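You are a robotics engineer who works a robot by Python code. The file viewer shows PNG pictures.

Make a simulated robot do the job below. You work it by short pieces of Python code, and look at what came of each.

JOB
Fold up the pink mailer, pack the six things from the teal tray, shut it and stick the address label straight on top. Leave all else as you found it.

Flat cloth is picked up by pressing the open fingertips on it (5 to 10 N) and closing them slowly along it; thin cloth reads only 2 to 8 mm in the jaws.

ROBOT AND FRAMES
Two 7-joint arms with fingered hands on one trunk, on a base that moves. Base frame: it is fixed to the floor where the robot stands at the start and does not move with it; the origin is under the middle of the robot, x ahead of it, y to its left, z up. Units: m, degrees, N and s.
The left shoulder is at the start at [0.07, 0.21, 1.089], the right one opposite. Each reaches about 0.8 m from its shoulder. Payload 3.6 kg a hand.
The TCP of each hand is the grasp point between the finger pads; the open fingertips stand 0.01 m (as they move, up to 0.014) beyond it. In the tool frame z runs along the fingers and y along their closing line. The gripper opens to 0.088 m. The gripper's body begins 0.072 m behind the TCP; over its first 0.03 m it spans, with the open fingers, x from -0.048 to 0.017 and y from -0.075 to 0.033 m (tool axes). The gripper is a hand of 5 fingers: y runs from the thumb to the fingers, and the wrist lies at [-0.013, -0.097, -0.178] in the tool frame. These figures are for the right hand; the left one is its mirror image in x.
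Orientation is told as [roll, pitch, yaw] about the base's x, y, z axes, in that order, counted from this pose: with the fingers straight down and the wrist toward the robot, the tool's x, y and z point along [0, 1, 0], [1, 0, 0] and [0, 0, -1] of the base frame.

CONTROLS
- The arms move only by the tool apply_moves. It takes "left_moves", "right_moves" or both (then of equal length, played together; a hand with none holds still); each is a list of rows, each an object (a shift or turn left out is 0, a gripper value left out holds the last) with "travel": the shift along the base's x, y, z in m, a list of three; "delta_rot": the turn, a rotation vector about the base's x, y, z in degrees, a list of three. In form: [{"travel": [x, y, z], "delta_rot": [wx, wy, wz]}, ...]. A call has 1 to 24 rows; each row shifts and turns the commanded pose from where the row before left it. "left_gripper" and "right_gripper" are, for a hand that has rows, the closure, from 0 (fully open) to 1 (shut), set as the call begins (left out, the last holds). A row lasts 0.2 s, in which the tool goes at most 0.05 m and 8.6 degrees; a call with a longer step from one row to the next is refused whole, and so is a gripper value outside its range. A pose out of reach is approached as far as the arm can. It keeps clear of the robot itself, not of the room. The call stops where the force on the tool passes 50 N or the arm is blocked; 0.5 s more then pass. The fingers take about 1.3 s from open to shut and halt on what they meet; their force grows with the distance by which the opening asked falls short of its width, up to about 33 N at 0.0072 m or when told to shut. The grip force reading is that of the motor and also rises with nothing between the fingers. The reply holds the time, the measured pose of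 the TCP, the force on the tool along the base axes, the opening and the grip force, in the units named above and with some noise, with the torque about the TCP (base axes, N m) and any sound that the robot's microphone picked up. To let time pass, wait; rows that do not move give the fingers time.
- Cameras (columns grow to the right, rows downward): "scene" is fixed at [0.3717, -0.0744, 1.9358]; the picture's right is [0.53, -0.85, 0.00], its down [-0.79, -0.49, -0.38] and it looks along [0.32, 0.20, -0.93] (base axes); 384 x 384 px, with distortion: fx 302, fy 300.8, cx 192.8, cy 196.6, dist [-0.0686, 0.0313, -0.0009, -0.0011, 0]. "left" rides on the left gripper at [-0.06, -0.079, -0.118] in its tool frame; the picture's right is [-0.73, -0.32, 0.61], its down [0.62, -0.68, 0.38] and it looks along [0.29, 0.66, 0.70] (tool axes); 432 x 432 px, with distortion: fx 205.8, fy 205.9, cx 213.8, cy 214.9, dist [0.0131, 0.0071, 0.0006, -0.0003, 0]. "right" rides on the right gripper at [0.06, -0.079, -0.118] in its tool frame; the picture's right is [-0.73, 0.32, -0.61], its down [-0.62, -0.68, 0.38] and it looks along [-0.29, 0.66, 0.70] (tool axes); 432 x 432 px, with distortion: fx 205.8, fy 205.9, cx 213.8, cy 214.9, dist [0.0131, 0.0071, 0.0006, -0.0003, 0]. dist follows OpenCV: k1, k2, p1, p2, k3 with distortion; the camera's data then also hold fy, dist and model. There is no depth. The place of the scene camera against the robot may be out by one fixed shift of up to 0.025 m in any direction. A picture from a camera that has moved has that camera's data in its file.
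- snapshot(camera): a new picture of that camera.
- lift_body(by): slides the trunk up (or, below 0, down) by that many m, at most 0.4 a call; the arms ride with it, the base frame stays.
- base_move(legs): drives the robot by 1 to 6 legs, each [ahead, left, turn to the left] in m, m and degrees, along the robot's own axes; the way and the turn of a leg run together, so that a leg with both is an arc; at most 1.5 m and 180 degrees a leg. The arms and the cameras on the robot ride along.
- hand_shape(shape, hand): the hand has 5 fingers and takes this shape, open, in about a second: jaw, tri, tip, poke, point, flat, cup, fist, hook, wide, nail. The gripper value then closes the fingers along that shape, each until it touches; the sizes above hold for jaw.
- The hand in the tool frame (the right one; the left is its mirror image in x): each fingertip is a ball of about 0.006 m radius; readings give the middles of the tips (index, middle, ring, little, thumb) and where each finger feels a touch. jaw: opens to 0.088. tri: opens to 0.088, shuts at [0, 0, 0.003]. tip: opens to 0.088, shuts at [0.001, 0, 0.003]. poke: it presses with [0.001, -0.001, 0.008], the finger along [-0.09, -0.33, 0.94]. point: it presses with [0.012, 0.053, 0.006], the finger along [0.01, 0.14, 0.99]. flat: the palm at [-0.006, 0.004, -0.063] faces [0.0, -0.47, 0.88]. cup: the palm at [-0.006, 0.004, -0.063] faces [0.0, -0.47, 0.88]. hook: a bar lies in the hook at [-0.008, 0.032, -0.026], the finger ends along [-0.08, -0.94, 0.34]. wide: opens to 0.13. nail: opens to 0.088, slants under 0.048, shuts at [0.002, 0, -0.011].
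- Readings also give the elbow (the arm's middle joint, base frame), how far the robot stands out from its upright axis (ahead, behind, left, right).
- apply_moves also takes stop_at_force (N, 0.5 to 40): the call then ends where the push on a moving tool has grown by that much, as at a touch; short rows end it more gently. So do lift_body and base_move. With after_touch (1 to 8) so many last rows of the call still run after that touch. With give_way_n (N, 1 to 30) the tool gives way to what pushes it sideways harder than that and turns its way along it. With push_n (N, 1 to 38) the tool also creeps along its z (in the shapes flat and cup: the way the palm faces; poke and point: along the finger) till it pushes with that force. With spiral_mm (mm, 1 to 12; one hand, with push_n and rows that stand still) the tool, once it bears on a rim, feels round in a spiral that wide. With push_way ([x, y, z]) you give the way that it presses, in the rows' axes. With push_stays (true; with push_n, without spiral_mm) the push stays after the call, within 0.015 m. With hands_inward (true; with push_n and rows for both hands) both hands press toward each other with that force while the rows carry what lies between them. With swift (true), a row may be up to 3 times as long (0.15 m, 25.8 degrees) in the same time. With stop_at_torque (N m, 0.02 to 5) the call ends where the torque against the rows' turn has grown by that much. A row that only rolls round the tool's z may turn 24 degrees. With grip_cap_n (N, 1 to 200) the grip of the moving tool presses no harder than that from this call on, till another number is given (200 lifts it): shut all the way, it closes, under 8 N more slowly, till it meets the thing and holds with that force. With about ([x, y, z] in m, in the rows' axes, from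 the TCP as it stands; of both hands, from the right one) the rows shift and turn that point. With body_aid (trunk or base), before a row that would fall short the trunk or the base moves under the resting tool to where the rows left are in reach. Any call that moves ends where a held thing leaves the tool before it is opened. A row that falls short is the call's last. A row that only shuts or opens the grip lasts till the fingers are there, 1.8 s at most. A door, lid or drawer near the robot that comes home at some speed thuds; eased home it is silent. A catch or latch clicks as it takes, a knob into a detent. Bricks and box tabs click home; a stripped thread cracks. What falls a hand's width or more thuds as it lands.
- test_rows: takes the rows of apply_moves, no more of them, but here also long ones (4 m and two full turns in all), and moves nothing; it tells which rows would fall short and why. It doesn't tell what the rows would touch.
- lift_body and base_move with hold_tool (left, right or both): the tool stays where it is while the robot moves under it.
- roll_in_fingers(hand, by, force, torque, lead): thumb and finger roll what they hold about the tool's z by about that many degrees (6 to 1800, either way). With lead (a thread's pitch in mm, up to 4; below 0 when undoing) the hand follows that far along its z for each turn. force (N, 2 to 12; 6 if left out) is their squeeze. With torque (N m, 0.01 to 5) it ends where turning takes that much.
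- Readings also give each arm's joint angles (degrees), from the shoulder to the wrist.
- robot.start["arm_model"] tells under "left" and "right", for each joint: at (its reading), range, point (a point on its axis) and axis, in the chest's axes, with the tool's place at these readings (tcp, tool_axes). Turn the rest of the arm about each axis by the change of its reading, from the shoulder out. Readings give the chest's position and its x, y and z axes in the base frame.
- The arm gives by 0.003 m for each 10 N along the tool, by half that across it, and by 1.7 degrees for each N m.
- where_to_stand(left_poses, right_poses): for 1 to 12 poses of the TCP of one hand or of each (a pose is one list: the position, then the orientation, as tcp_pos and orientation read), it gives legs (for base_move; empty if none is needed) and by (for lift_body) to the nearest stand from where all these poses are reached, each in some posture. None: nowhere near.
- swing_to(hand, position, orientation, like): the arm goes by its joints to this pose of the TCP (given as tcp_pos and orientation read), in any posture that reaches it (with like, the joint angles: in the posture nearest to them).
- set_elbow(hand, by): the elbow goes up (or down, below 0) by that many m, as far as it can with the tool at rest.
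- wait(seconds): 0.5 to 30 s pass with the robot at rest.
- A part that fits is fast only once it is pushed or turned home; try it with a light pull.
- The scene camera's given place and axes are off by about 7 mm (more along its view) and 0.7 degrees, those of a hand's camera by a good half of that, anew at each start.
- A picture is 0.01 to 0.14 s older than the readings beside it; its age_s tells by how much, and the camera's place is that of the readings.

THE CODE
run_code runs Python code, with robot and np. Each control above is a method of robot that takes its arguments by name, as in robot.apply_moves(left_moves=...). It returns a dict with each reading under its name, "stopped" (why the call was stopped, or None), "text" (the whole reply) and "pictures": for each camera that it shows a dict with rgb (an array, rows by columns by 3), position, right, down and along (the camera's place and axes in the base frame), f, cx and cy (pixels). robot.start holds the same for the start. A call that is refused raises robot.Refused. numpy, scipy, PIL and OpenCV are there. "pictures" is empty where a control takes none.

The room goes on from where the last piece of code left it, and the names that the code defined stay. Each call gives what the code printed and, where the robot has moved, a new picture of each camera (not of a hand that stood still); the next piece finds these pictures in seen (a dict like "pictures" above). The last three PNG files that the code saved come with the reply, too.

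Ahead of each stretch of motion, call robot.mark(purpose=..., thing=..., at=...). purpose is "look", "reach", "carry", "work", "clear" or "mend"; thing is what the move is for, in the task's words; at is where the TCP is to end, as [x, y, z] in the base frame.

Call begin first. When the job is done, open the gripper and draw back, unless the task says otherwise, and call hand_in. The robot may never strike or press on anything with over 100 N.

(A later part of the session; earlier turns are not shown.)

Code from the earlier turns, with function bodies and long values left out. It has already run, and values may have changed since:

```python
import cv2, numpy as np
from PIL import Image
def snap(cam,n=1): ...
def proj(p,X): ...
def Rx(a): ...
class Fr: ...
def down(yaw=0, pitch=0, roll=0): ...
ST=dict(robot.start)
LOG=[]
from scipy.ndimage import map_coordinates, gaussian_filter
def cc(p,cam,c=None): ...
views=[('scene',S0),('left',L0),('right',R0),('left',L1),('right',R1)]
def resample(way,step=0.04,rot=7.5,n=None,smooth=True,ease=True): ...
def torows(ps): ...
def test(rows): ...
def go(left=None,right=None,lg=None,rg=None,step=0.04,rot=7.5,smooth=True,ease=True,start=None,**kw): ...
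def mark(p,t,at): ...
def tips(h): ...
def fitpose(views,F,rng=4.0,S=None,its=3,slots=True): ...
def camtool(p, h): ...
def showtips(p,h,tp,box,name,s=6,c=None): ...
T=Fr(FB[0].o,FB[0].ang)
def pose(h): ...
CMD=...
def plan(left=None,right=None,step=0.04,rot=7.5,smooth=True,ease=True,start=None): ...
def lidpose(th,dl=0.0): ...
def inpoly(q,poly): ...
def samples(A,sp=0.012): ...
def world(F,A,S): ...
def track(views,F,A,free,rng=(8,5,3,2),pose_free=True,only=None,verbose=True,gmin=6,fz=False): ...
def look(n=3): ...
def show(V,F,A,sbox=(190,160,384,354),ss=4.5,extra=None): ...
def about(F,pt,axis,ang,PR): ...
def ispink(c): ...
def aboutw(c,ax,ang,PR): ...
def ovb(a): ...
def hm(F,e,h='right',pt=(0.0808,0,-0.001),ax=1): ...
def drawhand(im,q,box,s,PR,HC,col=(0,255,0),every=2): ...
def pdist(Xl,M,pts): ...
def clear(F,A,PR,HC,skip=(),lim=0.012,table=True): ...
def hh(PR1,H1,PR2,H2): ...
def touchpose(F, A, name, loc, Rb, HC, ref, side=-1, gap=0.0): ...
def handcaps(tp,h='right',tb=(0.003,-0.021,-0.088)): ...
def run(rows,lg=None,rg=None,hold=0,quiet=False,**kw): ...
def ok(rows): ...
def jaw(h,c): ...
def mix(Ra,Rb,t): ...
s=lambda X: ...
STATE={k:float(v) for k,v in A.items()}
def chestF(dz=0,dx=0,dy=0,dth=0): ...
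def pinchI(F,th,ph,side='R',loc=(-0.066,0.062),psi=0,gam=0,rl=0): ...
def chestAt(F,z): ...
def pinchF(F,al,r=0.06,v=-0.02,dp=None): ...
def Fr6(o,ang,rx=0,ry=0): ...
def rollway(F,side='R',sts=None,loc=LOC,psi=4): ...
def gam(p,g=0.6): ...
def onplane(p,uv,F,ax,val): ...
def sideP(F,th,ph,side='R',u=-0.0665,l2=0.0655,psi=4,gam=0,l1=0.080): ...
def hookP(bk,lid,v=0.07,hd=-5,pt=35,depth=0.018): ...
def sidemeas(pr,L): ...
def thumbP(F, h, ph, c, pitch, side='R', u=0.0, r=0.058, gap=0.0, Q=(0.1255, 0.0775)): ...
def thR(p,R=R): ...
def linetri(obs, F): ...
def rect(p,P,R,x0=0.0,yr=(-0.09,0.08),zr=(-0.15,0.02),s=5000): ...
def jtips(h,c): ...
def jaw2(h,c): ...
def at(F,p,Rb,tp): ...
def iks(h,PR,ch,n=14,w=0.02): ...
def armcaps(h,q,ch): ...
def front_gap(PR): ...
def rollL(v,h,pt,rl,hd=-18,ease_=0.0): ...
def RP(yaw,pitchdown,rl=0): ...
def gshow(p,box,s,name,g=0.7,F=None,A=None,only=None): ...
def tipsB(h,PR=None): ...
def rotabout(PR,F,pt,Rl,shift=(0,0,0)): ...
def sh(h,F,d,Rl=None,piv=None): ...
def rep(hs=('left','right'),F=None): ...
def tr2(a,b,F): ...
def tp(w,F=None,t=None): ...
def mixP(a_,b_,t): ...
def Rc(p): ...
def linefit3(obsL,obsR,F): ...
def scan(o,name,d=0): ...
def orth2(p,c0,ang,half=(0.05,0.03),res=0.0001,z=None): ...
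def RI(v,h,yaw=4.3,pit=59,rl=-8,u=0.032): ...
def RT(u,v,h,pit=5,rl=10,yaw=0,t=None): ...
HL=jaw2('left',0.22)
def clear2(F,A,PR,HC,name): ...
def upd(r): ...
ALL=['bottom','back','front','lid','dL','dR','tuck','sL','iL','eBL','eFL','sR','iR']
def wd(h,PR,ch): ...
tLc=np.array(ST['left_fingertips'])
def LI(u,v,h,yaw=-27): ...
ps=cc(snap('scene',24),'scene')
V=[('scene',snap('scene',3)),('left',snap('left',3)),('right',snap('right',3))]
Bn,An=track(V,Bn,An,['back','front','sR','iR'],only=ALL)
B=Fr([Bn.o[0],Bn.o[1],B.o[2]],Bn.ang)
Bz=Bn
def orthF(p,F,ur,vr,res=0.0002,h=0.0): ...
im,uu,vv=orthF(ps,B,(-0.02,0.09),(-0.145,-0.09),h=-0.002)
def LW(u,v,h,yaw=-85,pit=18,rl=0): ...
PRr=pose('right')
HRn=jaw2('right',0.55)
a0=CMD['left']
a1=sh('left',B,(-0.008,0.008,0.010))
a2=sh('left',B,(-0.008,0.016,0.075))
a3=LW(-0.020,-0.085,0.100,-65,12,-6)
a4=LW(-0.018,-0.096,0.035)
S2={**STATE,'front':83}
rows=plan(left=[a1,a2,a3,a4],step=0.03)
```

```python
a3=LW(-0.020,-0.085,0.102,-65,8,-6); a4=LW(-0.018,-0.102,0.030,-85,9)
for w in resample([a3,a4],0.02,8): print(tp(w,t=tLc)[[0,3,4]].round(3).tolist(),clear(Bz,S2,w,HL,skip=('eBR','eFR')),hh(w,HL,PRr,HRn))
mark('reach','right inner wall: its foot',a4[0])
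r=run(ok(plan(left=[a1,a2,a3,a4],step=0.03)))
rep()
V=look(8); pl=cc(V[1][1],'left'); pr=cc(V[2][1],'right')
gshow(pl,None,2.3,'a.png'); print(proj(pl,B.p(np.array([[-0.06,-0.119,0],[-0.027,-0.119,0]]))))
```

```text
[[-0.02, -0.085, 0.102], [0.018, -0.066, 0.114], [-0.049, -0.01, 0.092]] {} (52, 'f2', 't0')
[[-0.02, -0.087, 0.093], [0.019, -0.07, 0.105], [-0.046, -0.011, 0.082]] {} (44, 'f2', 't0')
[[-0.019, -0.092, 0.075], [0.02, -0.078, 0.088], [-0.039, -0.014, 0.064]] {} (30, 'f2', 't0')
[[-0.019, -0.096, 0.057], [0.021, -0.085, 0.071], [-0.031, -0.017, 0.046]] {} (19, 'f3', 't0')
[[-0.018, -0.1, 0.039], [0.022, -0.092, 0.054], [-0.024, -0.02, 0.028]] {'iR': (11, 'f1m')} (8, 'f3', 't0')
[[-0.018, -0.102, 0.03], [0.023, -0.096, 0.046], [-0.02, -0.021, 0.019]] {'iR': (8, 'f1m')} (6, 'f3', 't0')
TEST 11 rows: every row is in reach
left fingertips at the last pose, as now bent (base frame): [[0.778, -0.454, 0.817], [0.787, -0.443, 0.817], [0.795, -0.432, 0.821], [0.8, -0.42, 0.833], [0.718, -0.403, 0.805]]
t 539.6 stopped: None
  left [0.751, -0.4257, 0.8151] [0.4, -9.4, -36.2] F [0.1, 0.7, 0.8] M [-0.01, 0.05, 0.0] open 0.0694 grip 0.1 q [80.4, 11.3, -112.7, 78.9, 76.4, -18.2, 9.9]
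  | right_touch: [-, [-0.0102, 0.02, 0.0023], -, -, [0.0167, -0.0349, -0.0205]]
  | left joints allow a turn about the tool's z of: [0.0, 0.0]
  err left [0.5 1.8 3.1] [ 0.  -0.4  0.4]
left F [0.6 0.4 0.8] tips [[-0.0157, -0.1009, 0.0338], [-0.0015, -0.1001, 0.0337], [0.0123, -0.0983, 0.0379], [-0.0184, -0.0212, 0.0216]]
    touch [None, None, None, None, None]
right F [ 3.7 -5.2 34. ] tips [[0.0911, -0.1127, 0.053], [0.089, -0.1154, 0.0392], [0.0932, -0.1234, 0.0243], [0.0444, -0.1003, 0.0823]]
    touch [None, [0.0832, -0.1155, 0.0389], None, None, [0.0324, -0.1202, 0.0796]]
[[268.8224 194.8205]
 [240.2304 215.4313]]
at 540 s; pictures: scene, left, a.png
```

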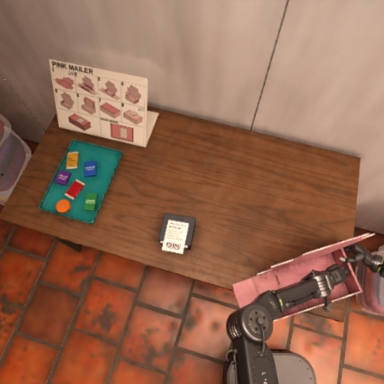

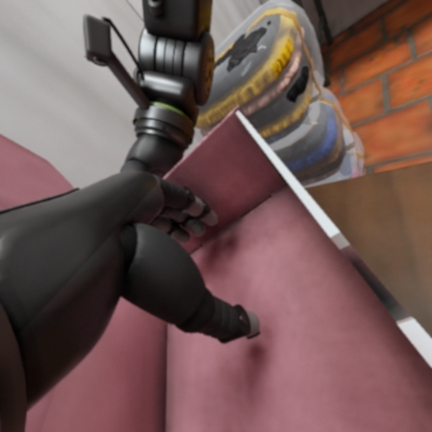

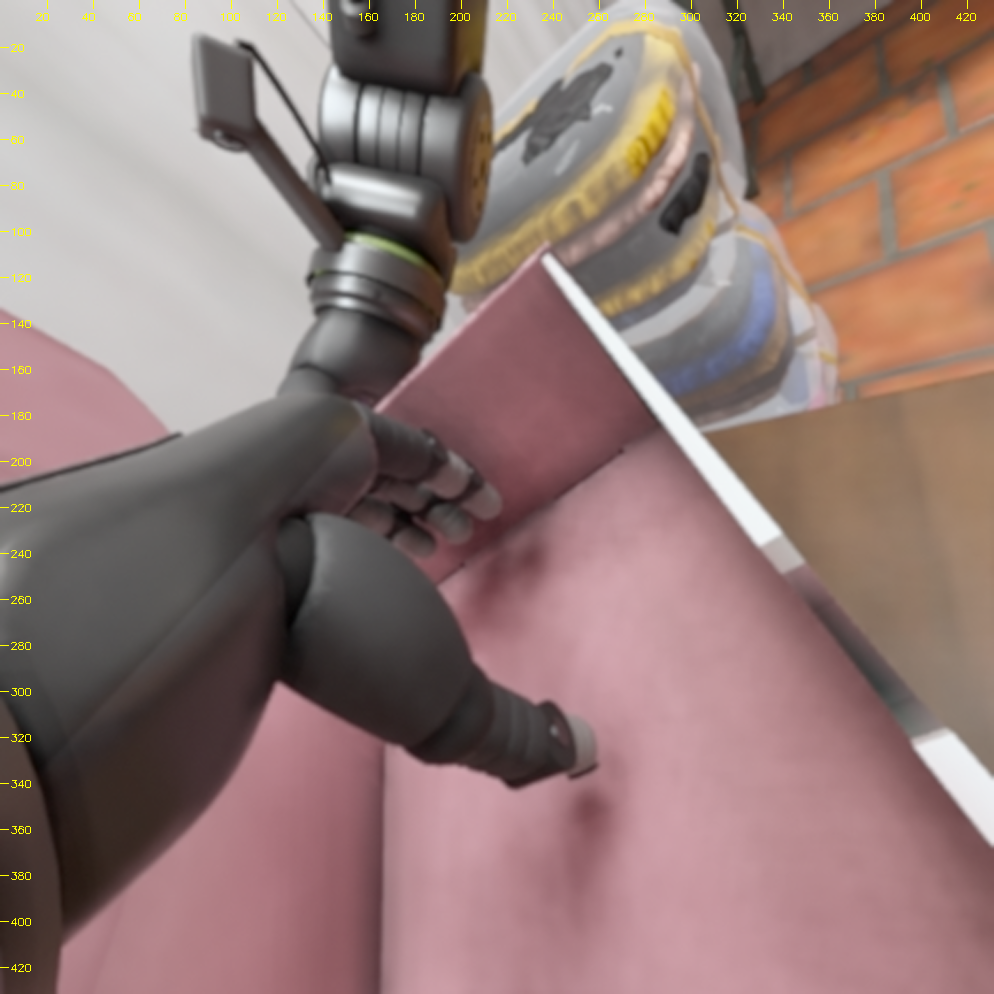

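```python
pl=cc(snap('left',30),'left')
q=dict(pl); x0,y0,x1,y1=225,175,295,230
c_=pl['rgbf'][y0:y1,x0:x1]; c_=(c_-c_.min())/(c_.max()*0.8-c_.min())*255
Image.fromarray(cv2.resize(c_,None,fx=15,fy=15,interpolation=cv2.INTER_CUBIC).clip(0,255).astype(np.uint8)).save('a.png')
im,uu,vv=orthF(pl,B,(-0.085,0.05),(-0.150,-0.095),res=0.00012,h=-0.002)
Image.fromarray(((im-40)*1.7).clip(0,255).astype(np.uint8)).save('b.png')
for rngu in ((-0.074,-0.066),(-0.056,-0.046),(-0.044,-0.032),(-0.020,-0.010)):
    pr_=im[(uu>rngu[0])&(uu<rngu[1])].mean(0); print(rngu,[(round(vv[i]*1000),int(pr_[i,0]),int(pr_[i,1])) for i in range(125,300,8)])
print(B.inv(pl['position']))
```

```text
(-0.074, -0.066) [(-110, 107, 71), (-111, 104, 69), (-112, 101, 68), (-113, 98, 65), (-114, 95, 63), (-115, 90, 60), (-116, 84, 55), (-117, 78, 51), (-118, 71, 46), (-119, 66, 42), (-120, 63, 39), (-121, 62, 37), (-122, 63, 36), (-122, 64, 35), (-123, 65, 35), (-124, 66, 35), (-125, 66, 35), (-126, 67, 35), (-127, 67, 36), (-128, 68, 36), (-129, 69, 37), (-130, 70, 37)]
(-0.056, -0.046) [(-110, 142, 97), (-111, 139, 95), (-112, 136, 93), (-113, 133, 91), (-114, 130, 89), (-115, 128, 89), (-116, 125, 87), (-117, 117, 81), (-118, 99, 66), (-119, 76, 46), (-120, 62, 33), (-121, 63, 33), (-122, 68, 36), (-122, 72, 38), (-123, 74, 39), (-124, 76, 40), (-125, 78, 41), (-126, 80, 42), (-127, 82, 43), (-128, 84, 44), (-129, 86, 46), (-130, 88, 47)]
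(-0.044, -0.032) [(-110, 139, 94), (-111, 136, 93), (-112, 134, 91), (-113, 131, 89), (-114, 129, 88), (-115, 127, 87), (-116, 123, 86), (-117, 114, 79), (-118, 96, 64), (-119, 73, 44), (-120, 59, 30), (-121, 58, 28), (-122, 63, 32), (-122, 67, 34), (-123, 70, 35), (-124, 72, 36), (-125, 74, 38), (-126, 77, 39), (-127, 79, 40), (-128, 82, 42), (-129, 84, 43), (-130, 86, 44)]
(-0.02, -0.01) [(-110, 94, 59), (-111, 92, 58), (-112, 90, 57), (-113, 88, 55), (-114, 84, 53), (-115, 79, 50), (-116, 74, 47), (-117, 69, 43), (-118, 64, 39), (-119, 60, 36), (-120, 56, 32), (-121, 53, 28), (-122, 51, 25), (-122, 51, 23), (-123, 53, 23), (-124, 55, 24), (-125, 57, 25), (-126, 59, 26), (-127, 61, 27), (-128, 63, 28), (-129, 65, 29), (-130, 67, 30)]
[-0.0804  0.0219  0.1322]
at 540 s; pictures: a.png, b.png
```

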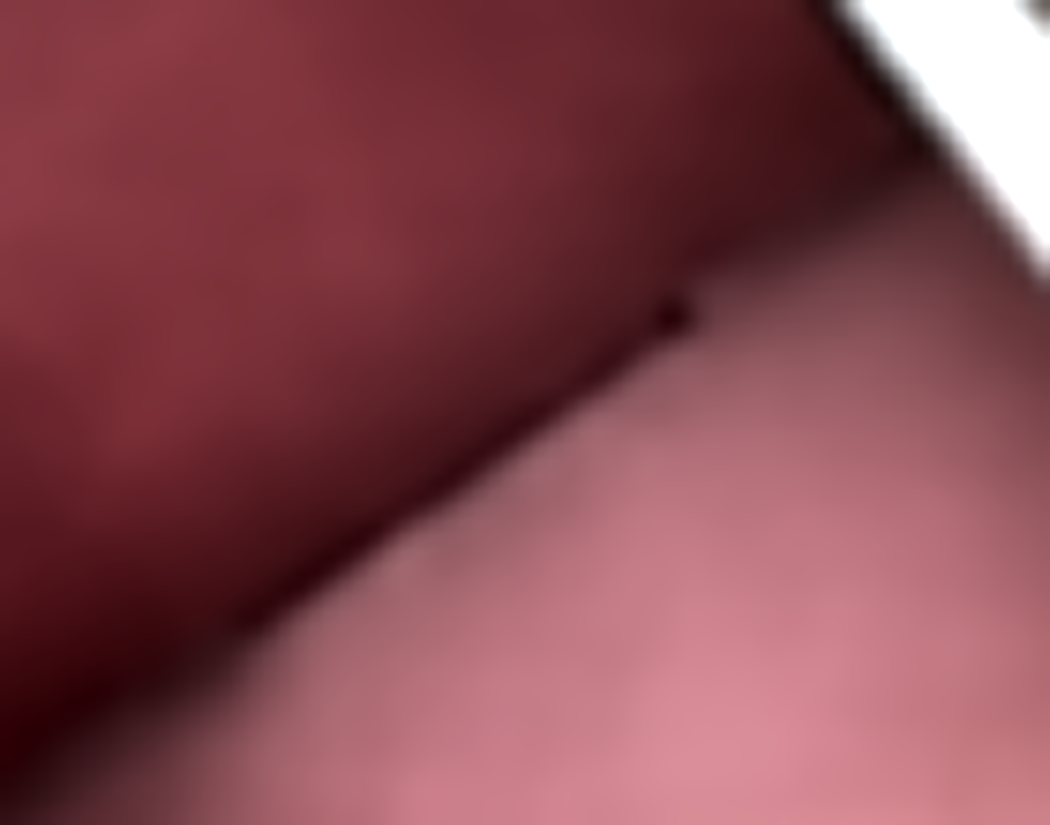

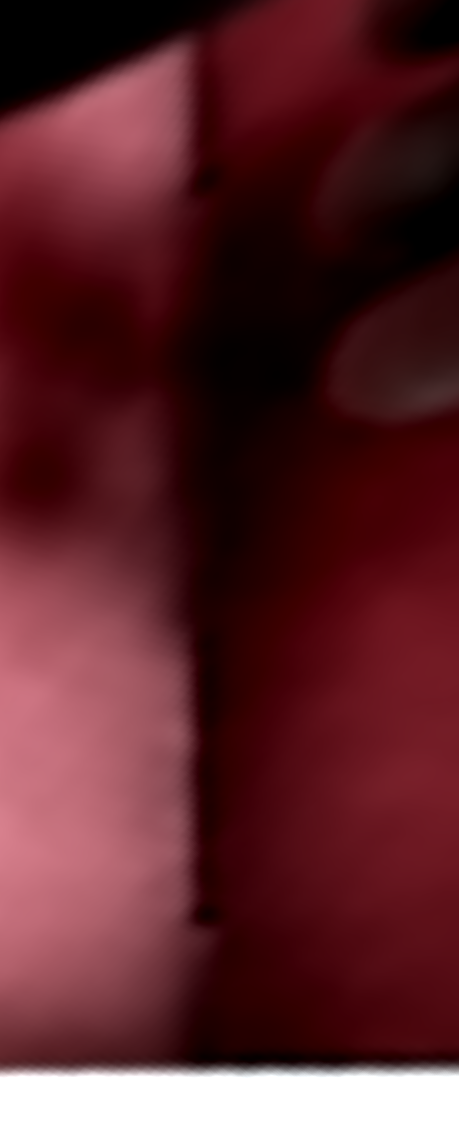

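```python
import re,collections
cnt=collections.Counter()
for l in LOG:
    for ln in l['text'].split('\n'): cnt[re.sub(r'[-\d.]+','#',ln.split(':')[0])[:70]]+=1
for k,v in cnt.items(): print(v,k)
print(robot.start['text'][:1500])
```

```text
123 time_s
123 left_tcp_pos
123 left_orientation
123 left_wrist_force
123 left_moment
123 left_opening
123 left_finger_force
123 left_shape
123 left_fingertips
123 left_joint angles
123 left_elbow
123 right_tcp_pos
123 right_orientation
123 right_wrist_force
123 right_moment
123 right_opening
123 right_finger_force
123 right_shape
123 right_fingertips
123 right_joint angles
123 right_elbow
123 trunk travel left (down, up)
123 robot x, y, heading
123 stands out
123 chest position
123 chest axes
62 left joints allow a turn about the tool's z of
3 stopped in row # (left hand)
30 left_still pressing with
76 left_touch
71 right joints allow a turn about the tool's z of
60 left_mean force
60 right_mean force
80 right_touch
13 right_still pressing with
2 left hand out of reach, approached as far as the arm can
1 stopped in row # (right hand)
time_s: 0.0
left_tcp_pos: [0.4638, 0.1855, 1.0533]
left_orientation: [-0.1, 0.0, 0.0]
left_wrist_force: [0.0, -0.3, 0.4]
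left_moment: [0.03, -0.01, 0.05]
left_opening: 0.0874
left_finger_force: 0.0
left_shape: jaw
left_fingertips: [[-0.0045, 0.0484, 0.0025], [0.0094, 0.0498, 0.0028], [0.0234, 0.0505, 0.0003], [0.0361, 0.0487, -0.0163], [0.0002, -0.0503, 0.0008]]
left_joint angles: [124.7, 57.6, -100.1, 125.2, 81.9, -80.9, 68.4]
left_elbow: [0.2306, 0.456, 1.1919]
right_tcp_pos: [0.479, -0.2098, 0.9903]
right_orientation: [0.0, 0.1, 0.1]
right_wrist_force: [-0.4, -0.5, -0.3]
right_moment: [0.0, -0.03, -0.01]
right_opening: 0.0873
right_finger_force: 0.1
right_shape: jaw
right_fingertips: [[0.0053, 0.0494, 0.0024], [-0.0093, 0.0496, 0.0035], [-0.0226, 0.0503, 0.0002], [-0.0359, 0.047, -0.0161], [0.0, -0.0499, 0.0001]]
right_joint angles: [103.2, 63.0, -88.4, 126.8, 69.4, -80.9, 65.3]
right_elbow: [0.2302, -0.4696, 1.1293]
trunk travel left (down, up): [-0.625, 0.315]
robot x, y, heading: [-0.0006, -0.0003, 0.0]
stands out: [0.543, 0.267, 0.519, 0.533]
chest position: [0.0032, 0.0003, 1.0904]
chest axes: [[1.0, 0.0, -0.0024], [0.0, 1.0, 0.0001], [0.0024, -0.0001, 1.0]]
at 540 s; pictures: none, as the robot has not moved
```

```python
def slotview(n=12,name='a.png'):
    p=cc(snap('left',n),'left'); im,uu,vv=orthF(p,B,(-0.085,0.05),(-0.145,-0.100),res=0.00012,h=-0.002)
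    if name: Image.fromarray(((im-30)*1.7).clip(0,255).astype(np.uint8)).transpose(Image.ROTATE_90).save(name)
    out=[]
    for a_,b_ in ((-0.074,-0.066),(-0.0615,-0.0595),(-0.056,-0.034)):
        pr_=im[(uu>a_)&(uu<b_)].mean(0)[:,0]; out.append(pr_)
    for pr_,nm in zip(out,('plain','end  ','tab  ')): print(nm,[int(pr_[np.argmin(abs(vv-v_))]) for v_ in np.arange(-0.112,-0.1265,-0.001)])
    c_=B.inv(p['position']); print('cam',c_.round(3),'tan',round((c_[1]+0.119)/c_[2],2)); return p
w=sh('left',B,(0,-0.020,0))
mark('work','right inner wall: press it out against the ears',w[0])
r=run({'left':torows(resample([CMD['left'],w],0.002,1,None,False,False))},stop_at_force=1.5)
rep(('left',)); p_=slotview()
```

```text
t 541.2 stopped: stopped in row 5 (left hand): the force on the tool changed by as much as was asked; the commanded pose now lies on the row's line, as far along as the tool got
  left [0.7532, -0.4281, 0.8139] [0.4, -9.4, -36.2] F [-0.4, 0.4, -0.8] M [0.01, -0.02, 0.0] open 0.0693 grip 0.1 q [80.1, 10.5, -112.4, 78.4, 75.7, -18.5, 10.6]
  | left_touch: [-, [0.0087, 0.0548, -0.0084], -, -, -]
  | right_touch: [-, -, -, -, [0.0089, -0.0362, -0.019]]
  | left joints allow a turn about the tool's z of: [0.0, 0.0]
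  | stopped in row 5 (left hand): the force on the tool changed by as much as was asked; the commanded pose now lies on the row's line, as far along as the tool got
  err left [0. 0. 0.] [0. 0. 0.]
left F [ 0.   0.6 -0.8] tips [[-0.0155, -0.1066, 0.0325], [-0.001, -0.1047, 0.033], [0.0125, -0.104, 0.0366], [-0.0181, -0.0268, 0.0201]]
    touch [None, [-0.0004, -0.1181, 0.0467], None, None, None]
plain [108, 106, 103, 99, 95, 88, 81, 75, 70, 67, 65, 65, 66, 66, 67]
end   [134, 129, 123, 119, 114, 107, 96, 81, 67, 63, 66, 69, 71, 73, 74]
tab   [141, 138, 135, 134, 131, 125, 111, 87, 65, 61, 66, 71, 74, 77, 79]
cam [-0.08   0.017  0.131] tan 1.04
at 541 s; pictures: scene, right, left, a.png
```

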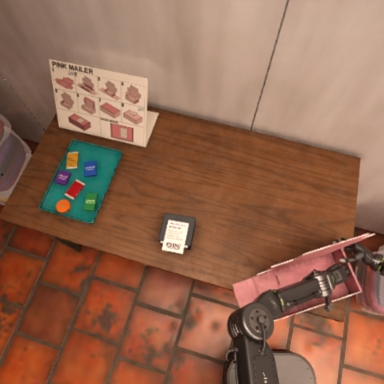

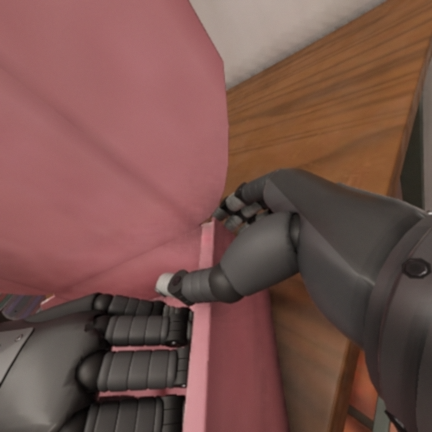

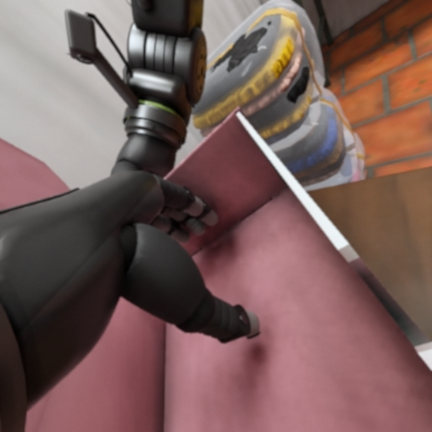

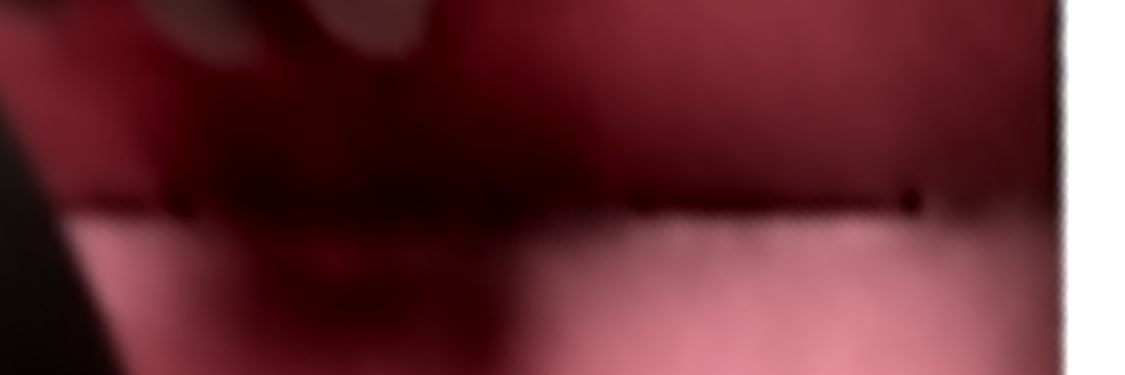

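```python
rep(('right',)); print(ST['right_fingertips'],ST['right_opening'])
RHI=CMD['right']; RLO=rotabout(RHI,B,(0.026,-0.1215,0.063),Rx(9),(0,0,0.020))
wl=sh('left',B,(0,0.0012,0)); ts=np.linspace(0,1,9)
rows={'left':torows([mixP(CMD['left'],wl,min(1,8*t)) for t in ts]),'right':torows([mixP(RHI,RLO,t) for t in ts])}
r=run(ok(rows),hold=3)
rep(); p_=slotview()
V=look(3); pl=cc(V[1][1],'left'); pr=cc(V[2][1],'right')
Bn,An=track(V,Bz,STATE,['back','front','sR','iR'],only=ALL)
gshow(pl,(200,90,300,230),7,'b.png')
```

```text
right F [ 4.4  0.7 17.3] tips [[0.1006, -0.1132, 0.0564], [0.0951, -0.1164, 0.044], [0.0978, -0.1228, 0.0297], [0.0429, -0.0999, 0.0811]]
    touch [None, None, None, None, [0.0324, -0.1201, 0.0789]]
[[0.0049, 0.032, 0.0039], [-0.0088, 0.0298, 0.0031], [-0.0231, 0.0364, 0.001], [-0.0346, 0.0387, -0.0106], [0.0177, -0.0308, 0.0013]] 0.0509
TEST 8 rows: every row is in reach
left fingertips at the last pose, as now bent (base frame): [[0.782, -0.457, 0.817], [0.79, -0.446, 0.818], [0.799, -0.435, 0.821], [0.804, -0.423, 0.833], [0.72, -0.406, 0.805]]
right fingertips at the last pose, as now bent (base frame): [[0.867, -0.372, 0.854], [0.865, -0.375, 0.841], [0.866, -0.38, 0.827], [0.872, -0.39, 0.817], [0.812, -0.414, 0.882]]
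t 545.0 stopped: None
  left [0.7536, -0.4286, 0.8141] [0.4, -9.2, -36.3] F [-0.8, 0.5, 0.0] M [0.02, 0.05, -0.03] open 0.0695 grip 0.0 q [80.1, 11.1, -112.2, 79.4, 74.1, -18.8, 11.9]
  right [0.8374, -0.397, 0.8588] [84.2, 11.9, 38.1] F [0.4, 0.5, 2.1] M [-0.08, 0.03, 0.01] open 0.0643 grip 0.0 q [70.9, 36.9, -116.0, 56.7, 34.7, 45.4, 140.7]
  | left_mean force: [-0.55, -0.31, 0.16]
  | right_mean force: [1.48, 2.09, 4.91]
  | right_touch: [-, -, -, -, [-0.0064, -0.0401, -0.0219]]
  | left joints allow a turn about the tool's z of: [0.0, 0.0]
  | right joints allow a turn about the tool's z of: [30.0, -30.0]
  err left [-1.1  0.3  0.5] [0.2 0.1 0. ]
  err right [ 0.3  2.1 11.9] [-0.8  0.8  1.2]
left F [-0.2  0.9  0. ] tips [[-0.016, -0.1043, 0.0328], [-0.0015, -0.1025, 0.0334], [0.012, -0.1018, 0.037], [-0.0186, -0.0246, 0.0207]]
    touch [None, None, None, None, None]
right F [0.6 0.  2.1] tips [[0.1046, -0.1109, 0.0729], [0.1019, -0.1123, 0.0584], [0.0985, -0.1155, 0.0456], [0.0273, -0.0983, 0.0826]]
    touch [None, None, None, None, [0.0221, -0.1223, 0.0798]]
plain [126, 122, 117, 112, 106, 99, 93, 87, 78, 70, 66, 67, 69, 71, 72]
end   [139, 137, 137, 137, 138, 137, 125, 103, 74, 64, 68, 73, 76, 78, 81]
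tab   [143, 140, 136, 134, 131, 126, 116, 97, 73, 62, 65, 71, 75, 77, 79]
cam [-0.081  0.018  0.131] tan 1.05
track [-0.1491 -0.1136] 31.4 {'back': 90.7, 'front': 91.7, 'sR': 88.8, 'iR': 178.1} med 0.56 [156, 35, 20]
at 545 s; pictures: scene, right, a.png, b.png
```

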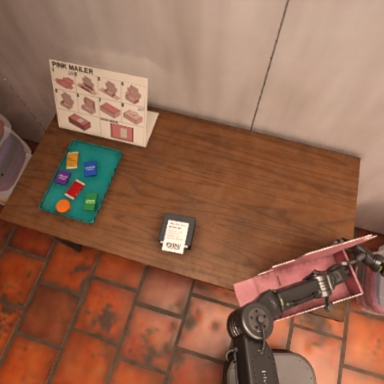

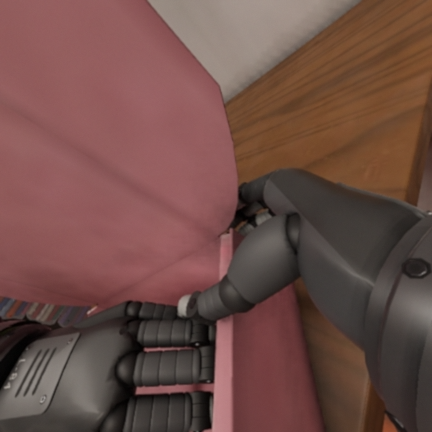

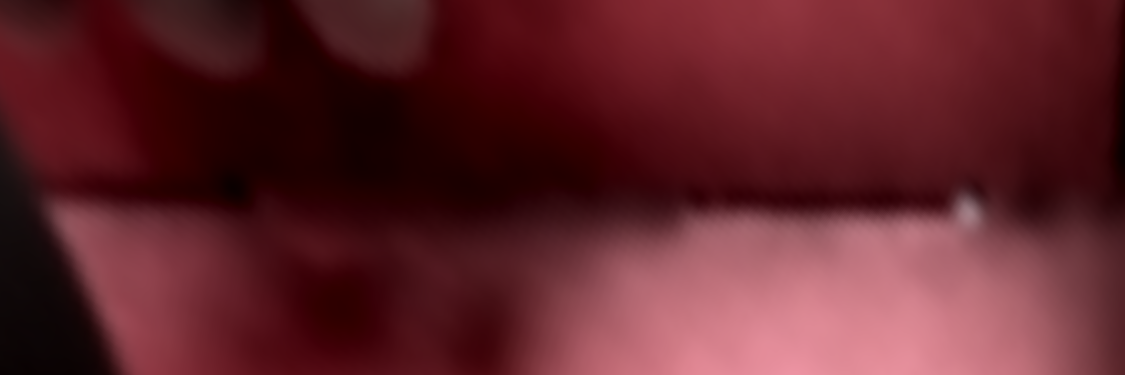

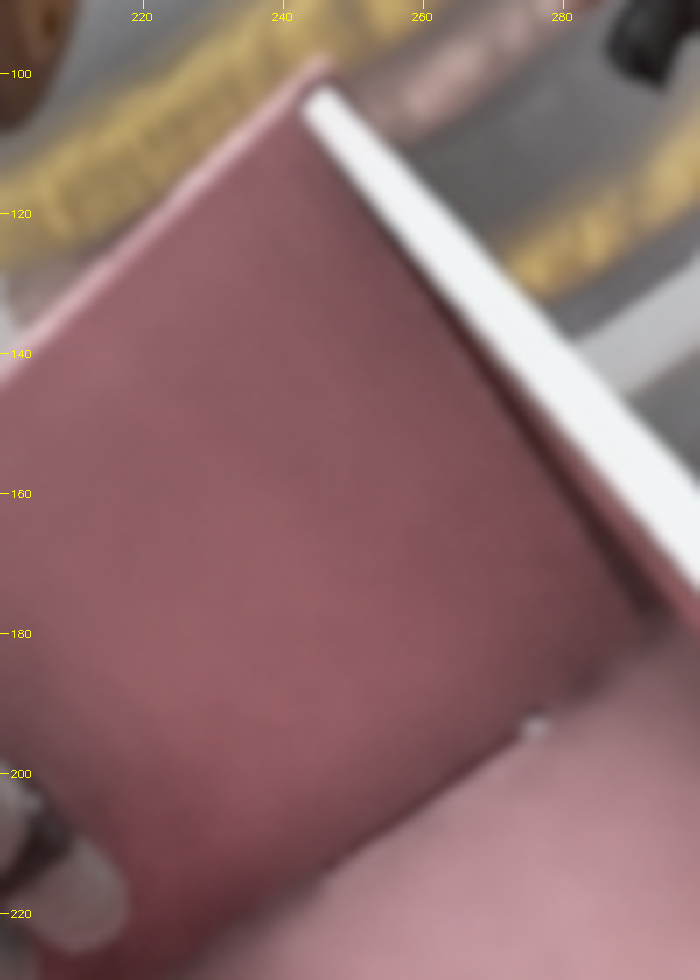

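```python
PR_=pose('right'); print(B.inv(PR_[0]),B.inv(CMD['right'][0]))
w=sh('right',B,(0.002,-0.004,0.007)); 
tRa=np.array(ST['right_fingertips']); print(tRa.tolist())
B=Fr([Bn.o[0],Bn.o[1],B.o[2]],Bn.ang); Bz=Bn; STATE.update(An)
print(clear(Bz,STATE,PR_,jaw2('right',.25),skip=('eBR','eFR')))
mark('clear','right inner wall',w[0])
r=run({'right':torows([CMD['right'],mixP(CMD['right'],w,.5),w])},hold=3)
rep()
V=look(4); pl=cc(V[1][1],'left'); pr=cc(V[2][1],'right')
Bn,An=track(V,Bz,STATE,['back','front','sR','iR'],only=ALL)
B=Fr([Bn.o[0],Bn.o[1],B.o[2]],Bn.ang); Bz=Bn; STATE.update(An)
p_=slotview(); gshow(pl,(200,90,300,230),7,'b.png'); gshow(pr,(140,170,340,432),3.6,'c.png')
```

```text
[ 0.0656 -0.1075  0.0757] [ 0.0639 -0.1087  0.0638]
[[0.0056, 0.0387, 0.0031], [-0.0092, 0.0393, 0.0027], [-0.0226, 0.0392, 0.0003], [-0.0364, 0.039, -0.0117], [-0.0011, -0.04, 0.0022]]
{'sR': (4, 'tm'), 'iR': (3, 't')}
t 546.4 stopped: None
  right [0.845, -0.3996, 0.8641] [84.4, 11.8, 38.0] F [0.2, -0.7, 0.5] M [-0.02, -0.03, 0.0] open 0.0665 grip 0.0 q [71.6, 37.1, -116.3, 56.1, 34.3, 46.1, 141.6]
  | left_mean force: [-0.5, 0.31, 0.54]
  | left_touch: [[-0.0078, 0.0426, 0.0089], -, -, -, -]
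  | right_mean force: [-0.11, 0.1, -0.29]
  | right joints allow a turn about the tool's z of: [30.0, -30.0]
  err right [3.8 0.5 9.9] [-0.8  0.7  1.2]
left F [0.7 0.6 1.3] tips [[-0.0091, -0.1028, 0.0341], [0.0058, -0.1, 0.0334], [0.0192, -0.0991, 0.0369], [-0.0125, -0.0224, 0.0206]]
    touch [[-0.0108, -0.106, 0.0279], None, None, None, None]
right F [-0.4 -0.6  0.5] tips [[0.1151, -0.1147, 0.078], [0.1124, -0.1161, 0.0635], [0.1091, -0.1193, 0.0507], [0.0391, -0.1025, 0.0889]]
    touch [None, None, None, None, None]
track [-0.1443 -0.1232] 32.2 {'back': 88.9, 'front': 93.1, 'sR': 84.4, 'iR': 160.3} med 0.36 [152, 34, 9]
plain [146, 146, 147, 147, 147, 147, 147, 147, 147, 147, 147, 147, 148, 148, 149]
end   [159, 159, 160, 160, 160, 160, 160, 160, 160, 161, 161, 160, 161, 161, 161]
tab   [166, 167, 167, 168, 168, 169, 169, 169, 169, 170, 170, 170, 171, 171, 171]
cam [-0.074  0.032  0.131] tan 1.15
at 547 s; pictures: scene, right, a.png, b.png, c.png
```

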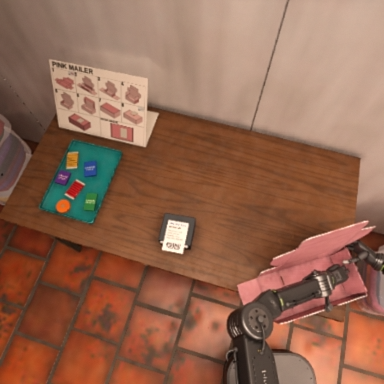

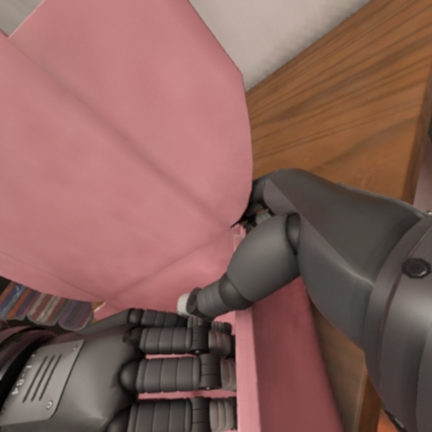

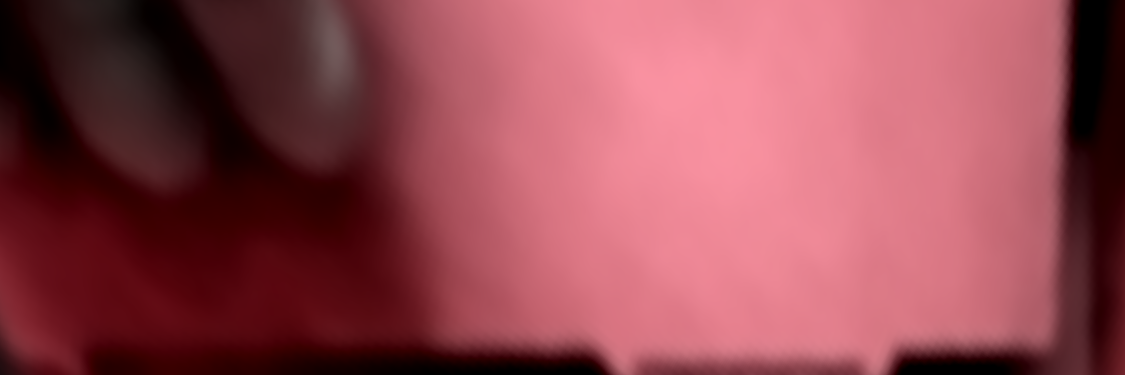

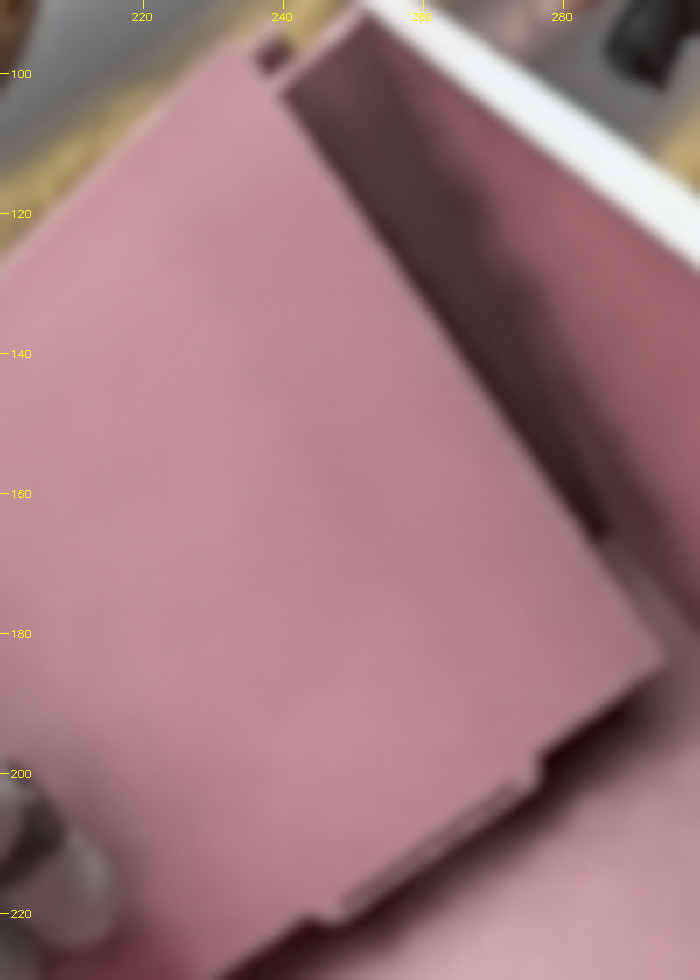

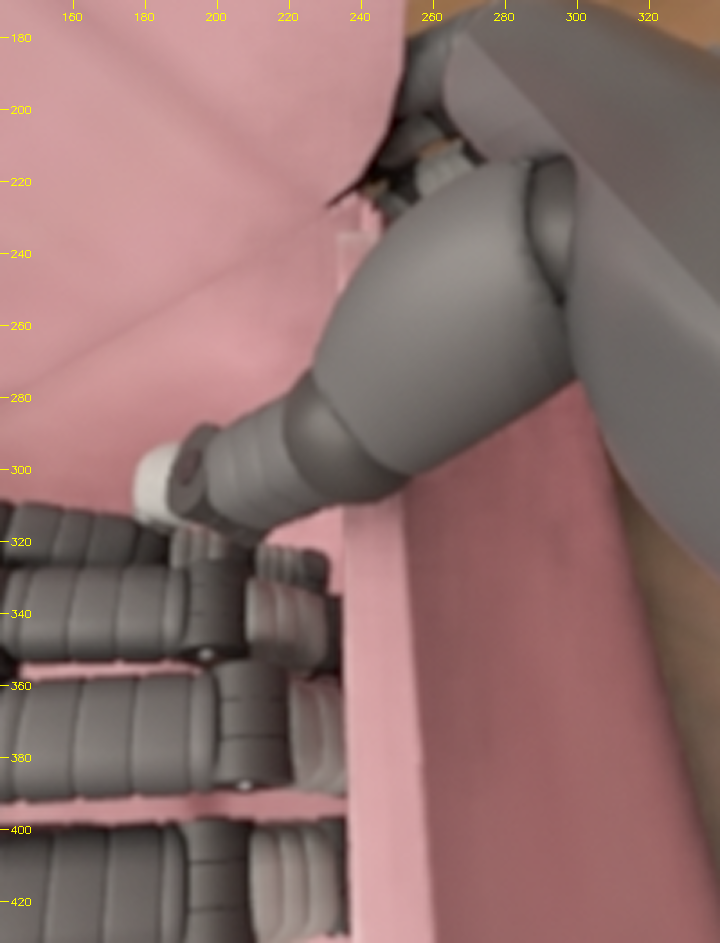

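```python
pl=cc(snap('left',30),'left')
x0,y0,x1,y1=232,175,302,235
c_=pl['rgbf'][y0:y1,x0:x1]
Image.fromarray(cv2.resize(c_,None,fx=15,fy=15,interpolation=cv2.INTER_CUBIC).clip(0,255).astype(np.uint8)).save('a.png')
V=[('scene',snap('scene',4)),('left',snap('left',4)),('right',snap('right',4))]
Bn,An=track(V,Bz,{**STATE,'front':80,'back':83},['back','front','sR','iR'],only=ALL,rng=(10,8,5,3,2))
show(V,Bn,An,sbox=(170,150,384,364),ss=4); 
Image.fromarray(cv2.resize(c_,None,fx=15,fy=15,interpolation=cv2.INTER_CUBIC).clip(0,255).astype(np.uint8)).save('c.png')
```

```text
track [-0.144  -0.1236] 32.2 {'back': 83.1, 'front': 83.7, 'sR': 84.8, 'iR': 151.9} med 0.36 [182, 33, 16]
at 547 s; pictures: a.png, b.png, c.png
```

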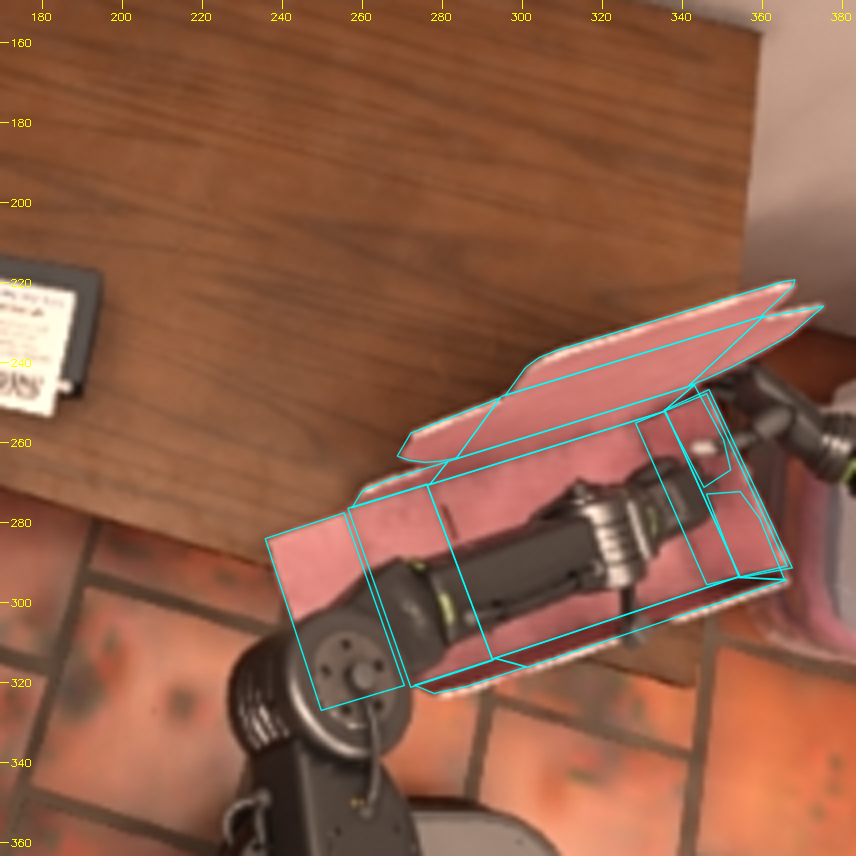

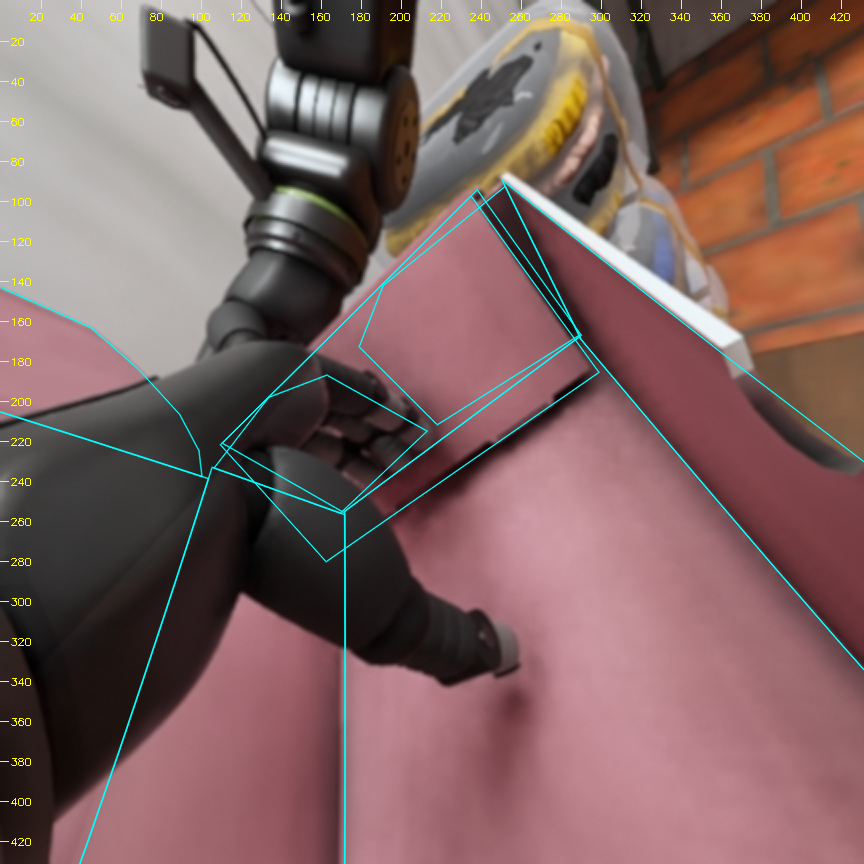

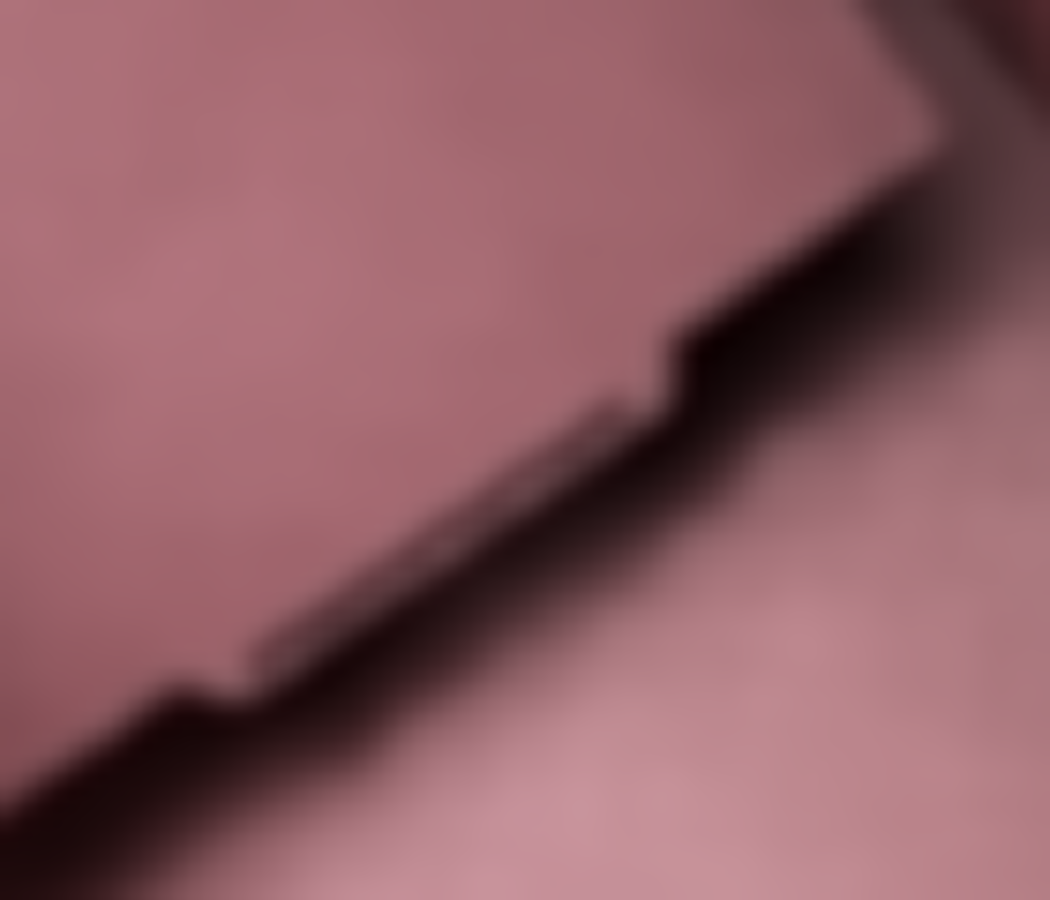

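```python
p2=cc(views[4][1],'right'); p2['rgbf']=p2.get('rgbf',p2['rgb'].astype(float))
sa=onplane(p2,(70,190),T,2,0); print(sa)
Image.fromarray(cv2.resize(p2['rgb'][120:330,0:210],None,fx=4.5,fy=4.5,interpolation=cv2.INTER_CUBIC)).save('b.png')
Bo,Ao=track([('right',views[4][1])],Fr(T.p(np.array([sa[0],sa[1]+0.12,0])),T.ang),{k:0 for k in STATE},[],rng=(25,15,8,5,3,2))
im,uu,vv=orthF(p2,Bo,(-0.1,0.1),(-0.30,-0.10),res=0.0002,h=0)
im=np.ascontiguousarray(im.clip(0,255).astype(np.uint8))
for v_ in np.arange(-0.10,-0.301,-0.01): x_=int((-0.10-v_)/0.0002); cv2.line(im,(x_,0),(x_,12),(255,255,0),1); cv2.putText(im,str(int(round(-v_*1000))),(x_-12,26),0,0.4,(255,255,0),1)
Image.fromarray(im).save('a.png')
```

```text
[-0.0051 -0.0949  0.    ]
track [0.     0.0027] -0.1 {} med 0.36 [142]
at 547 s; pictures: b.png, a.png
```

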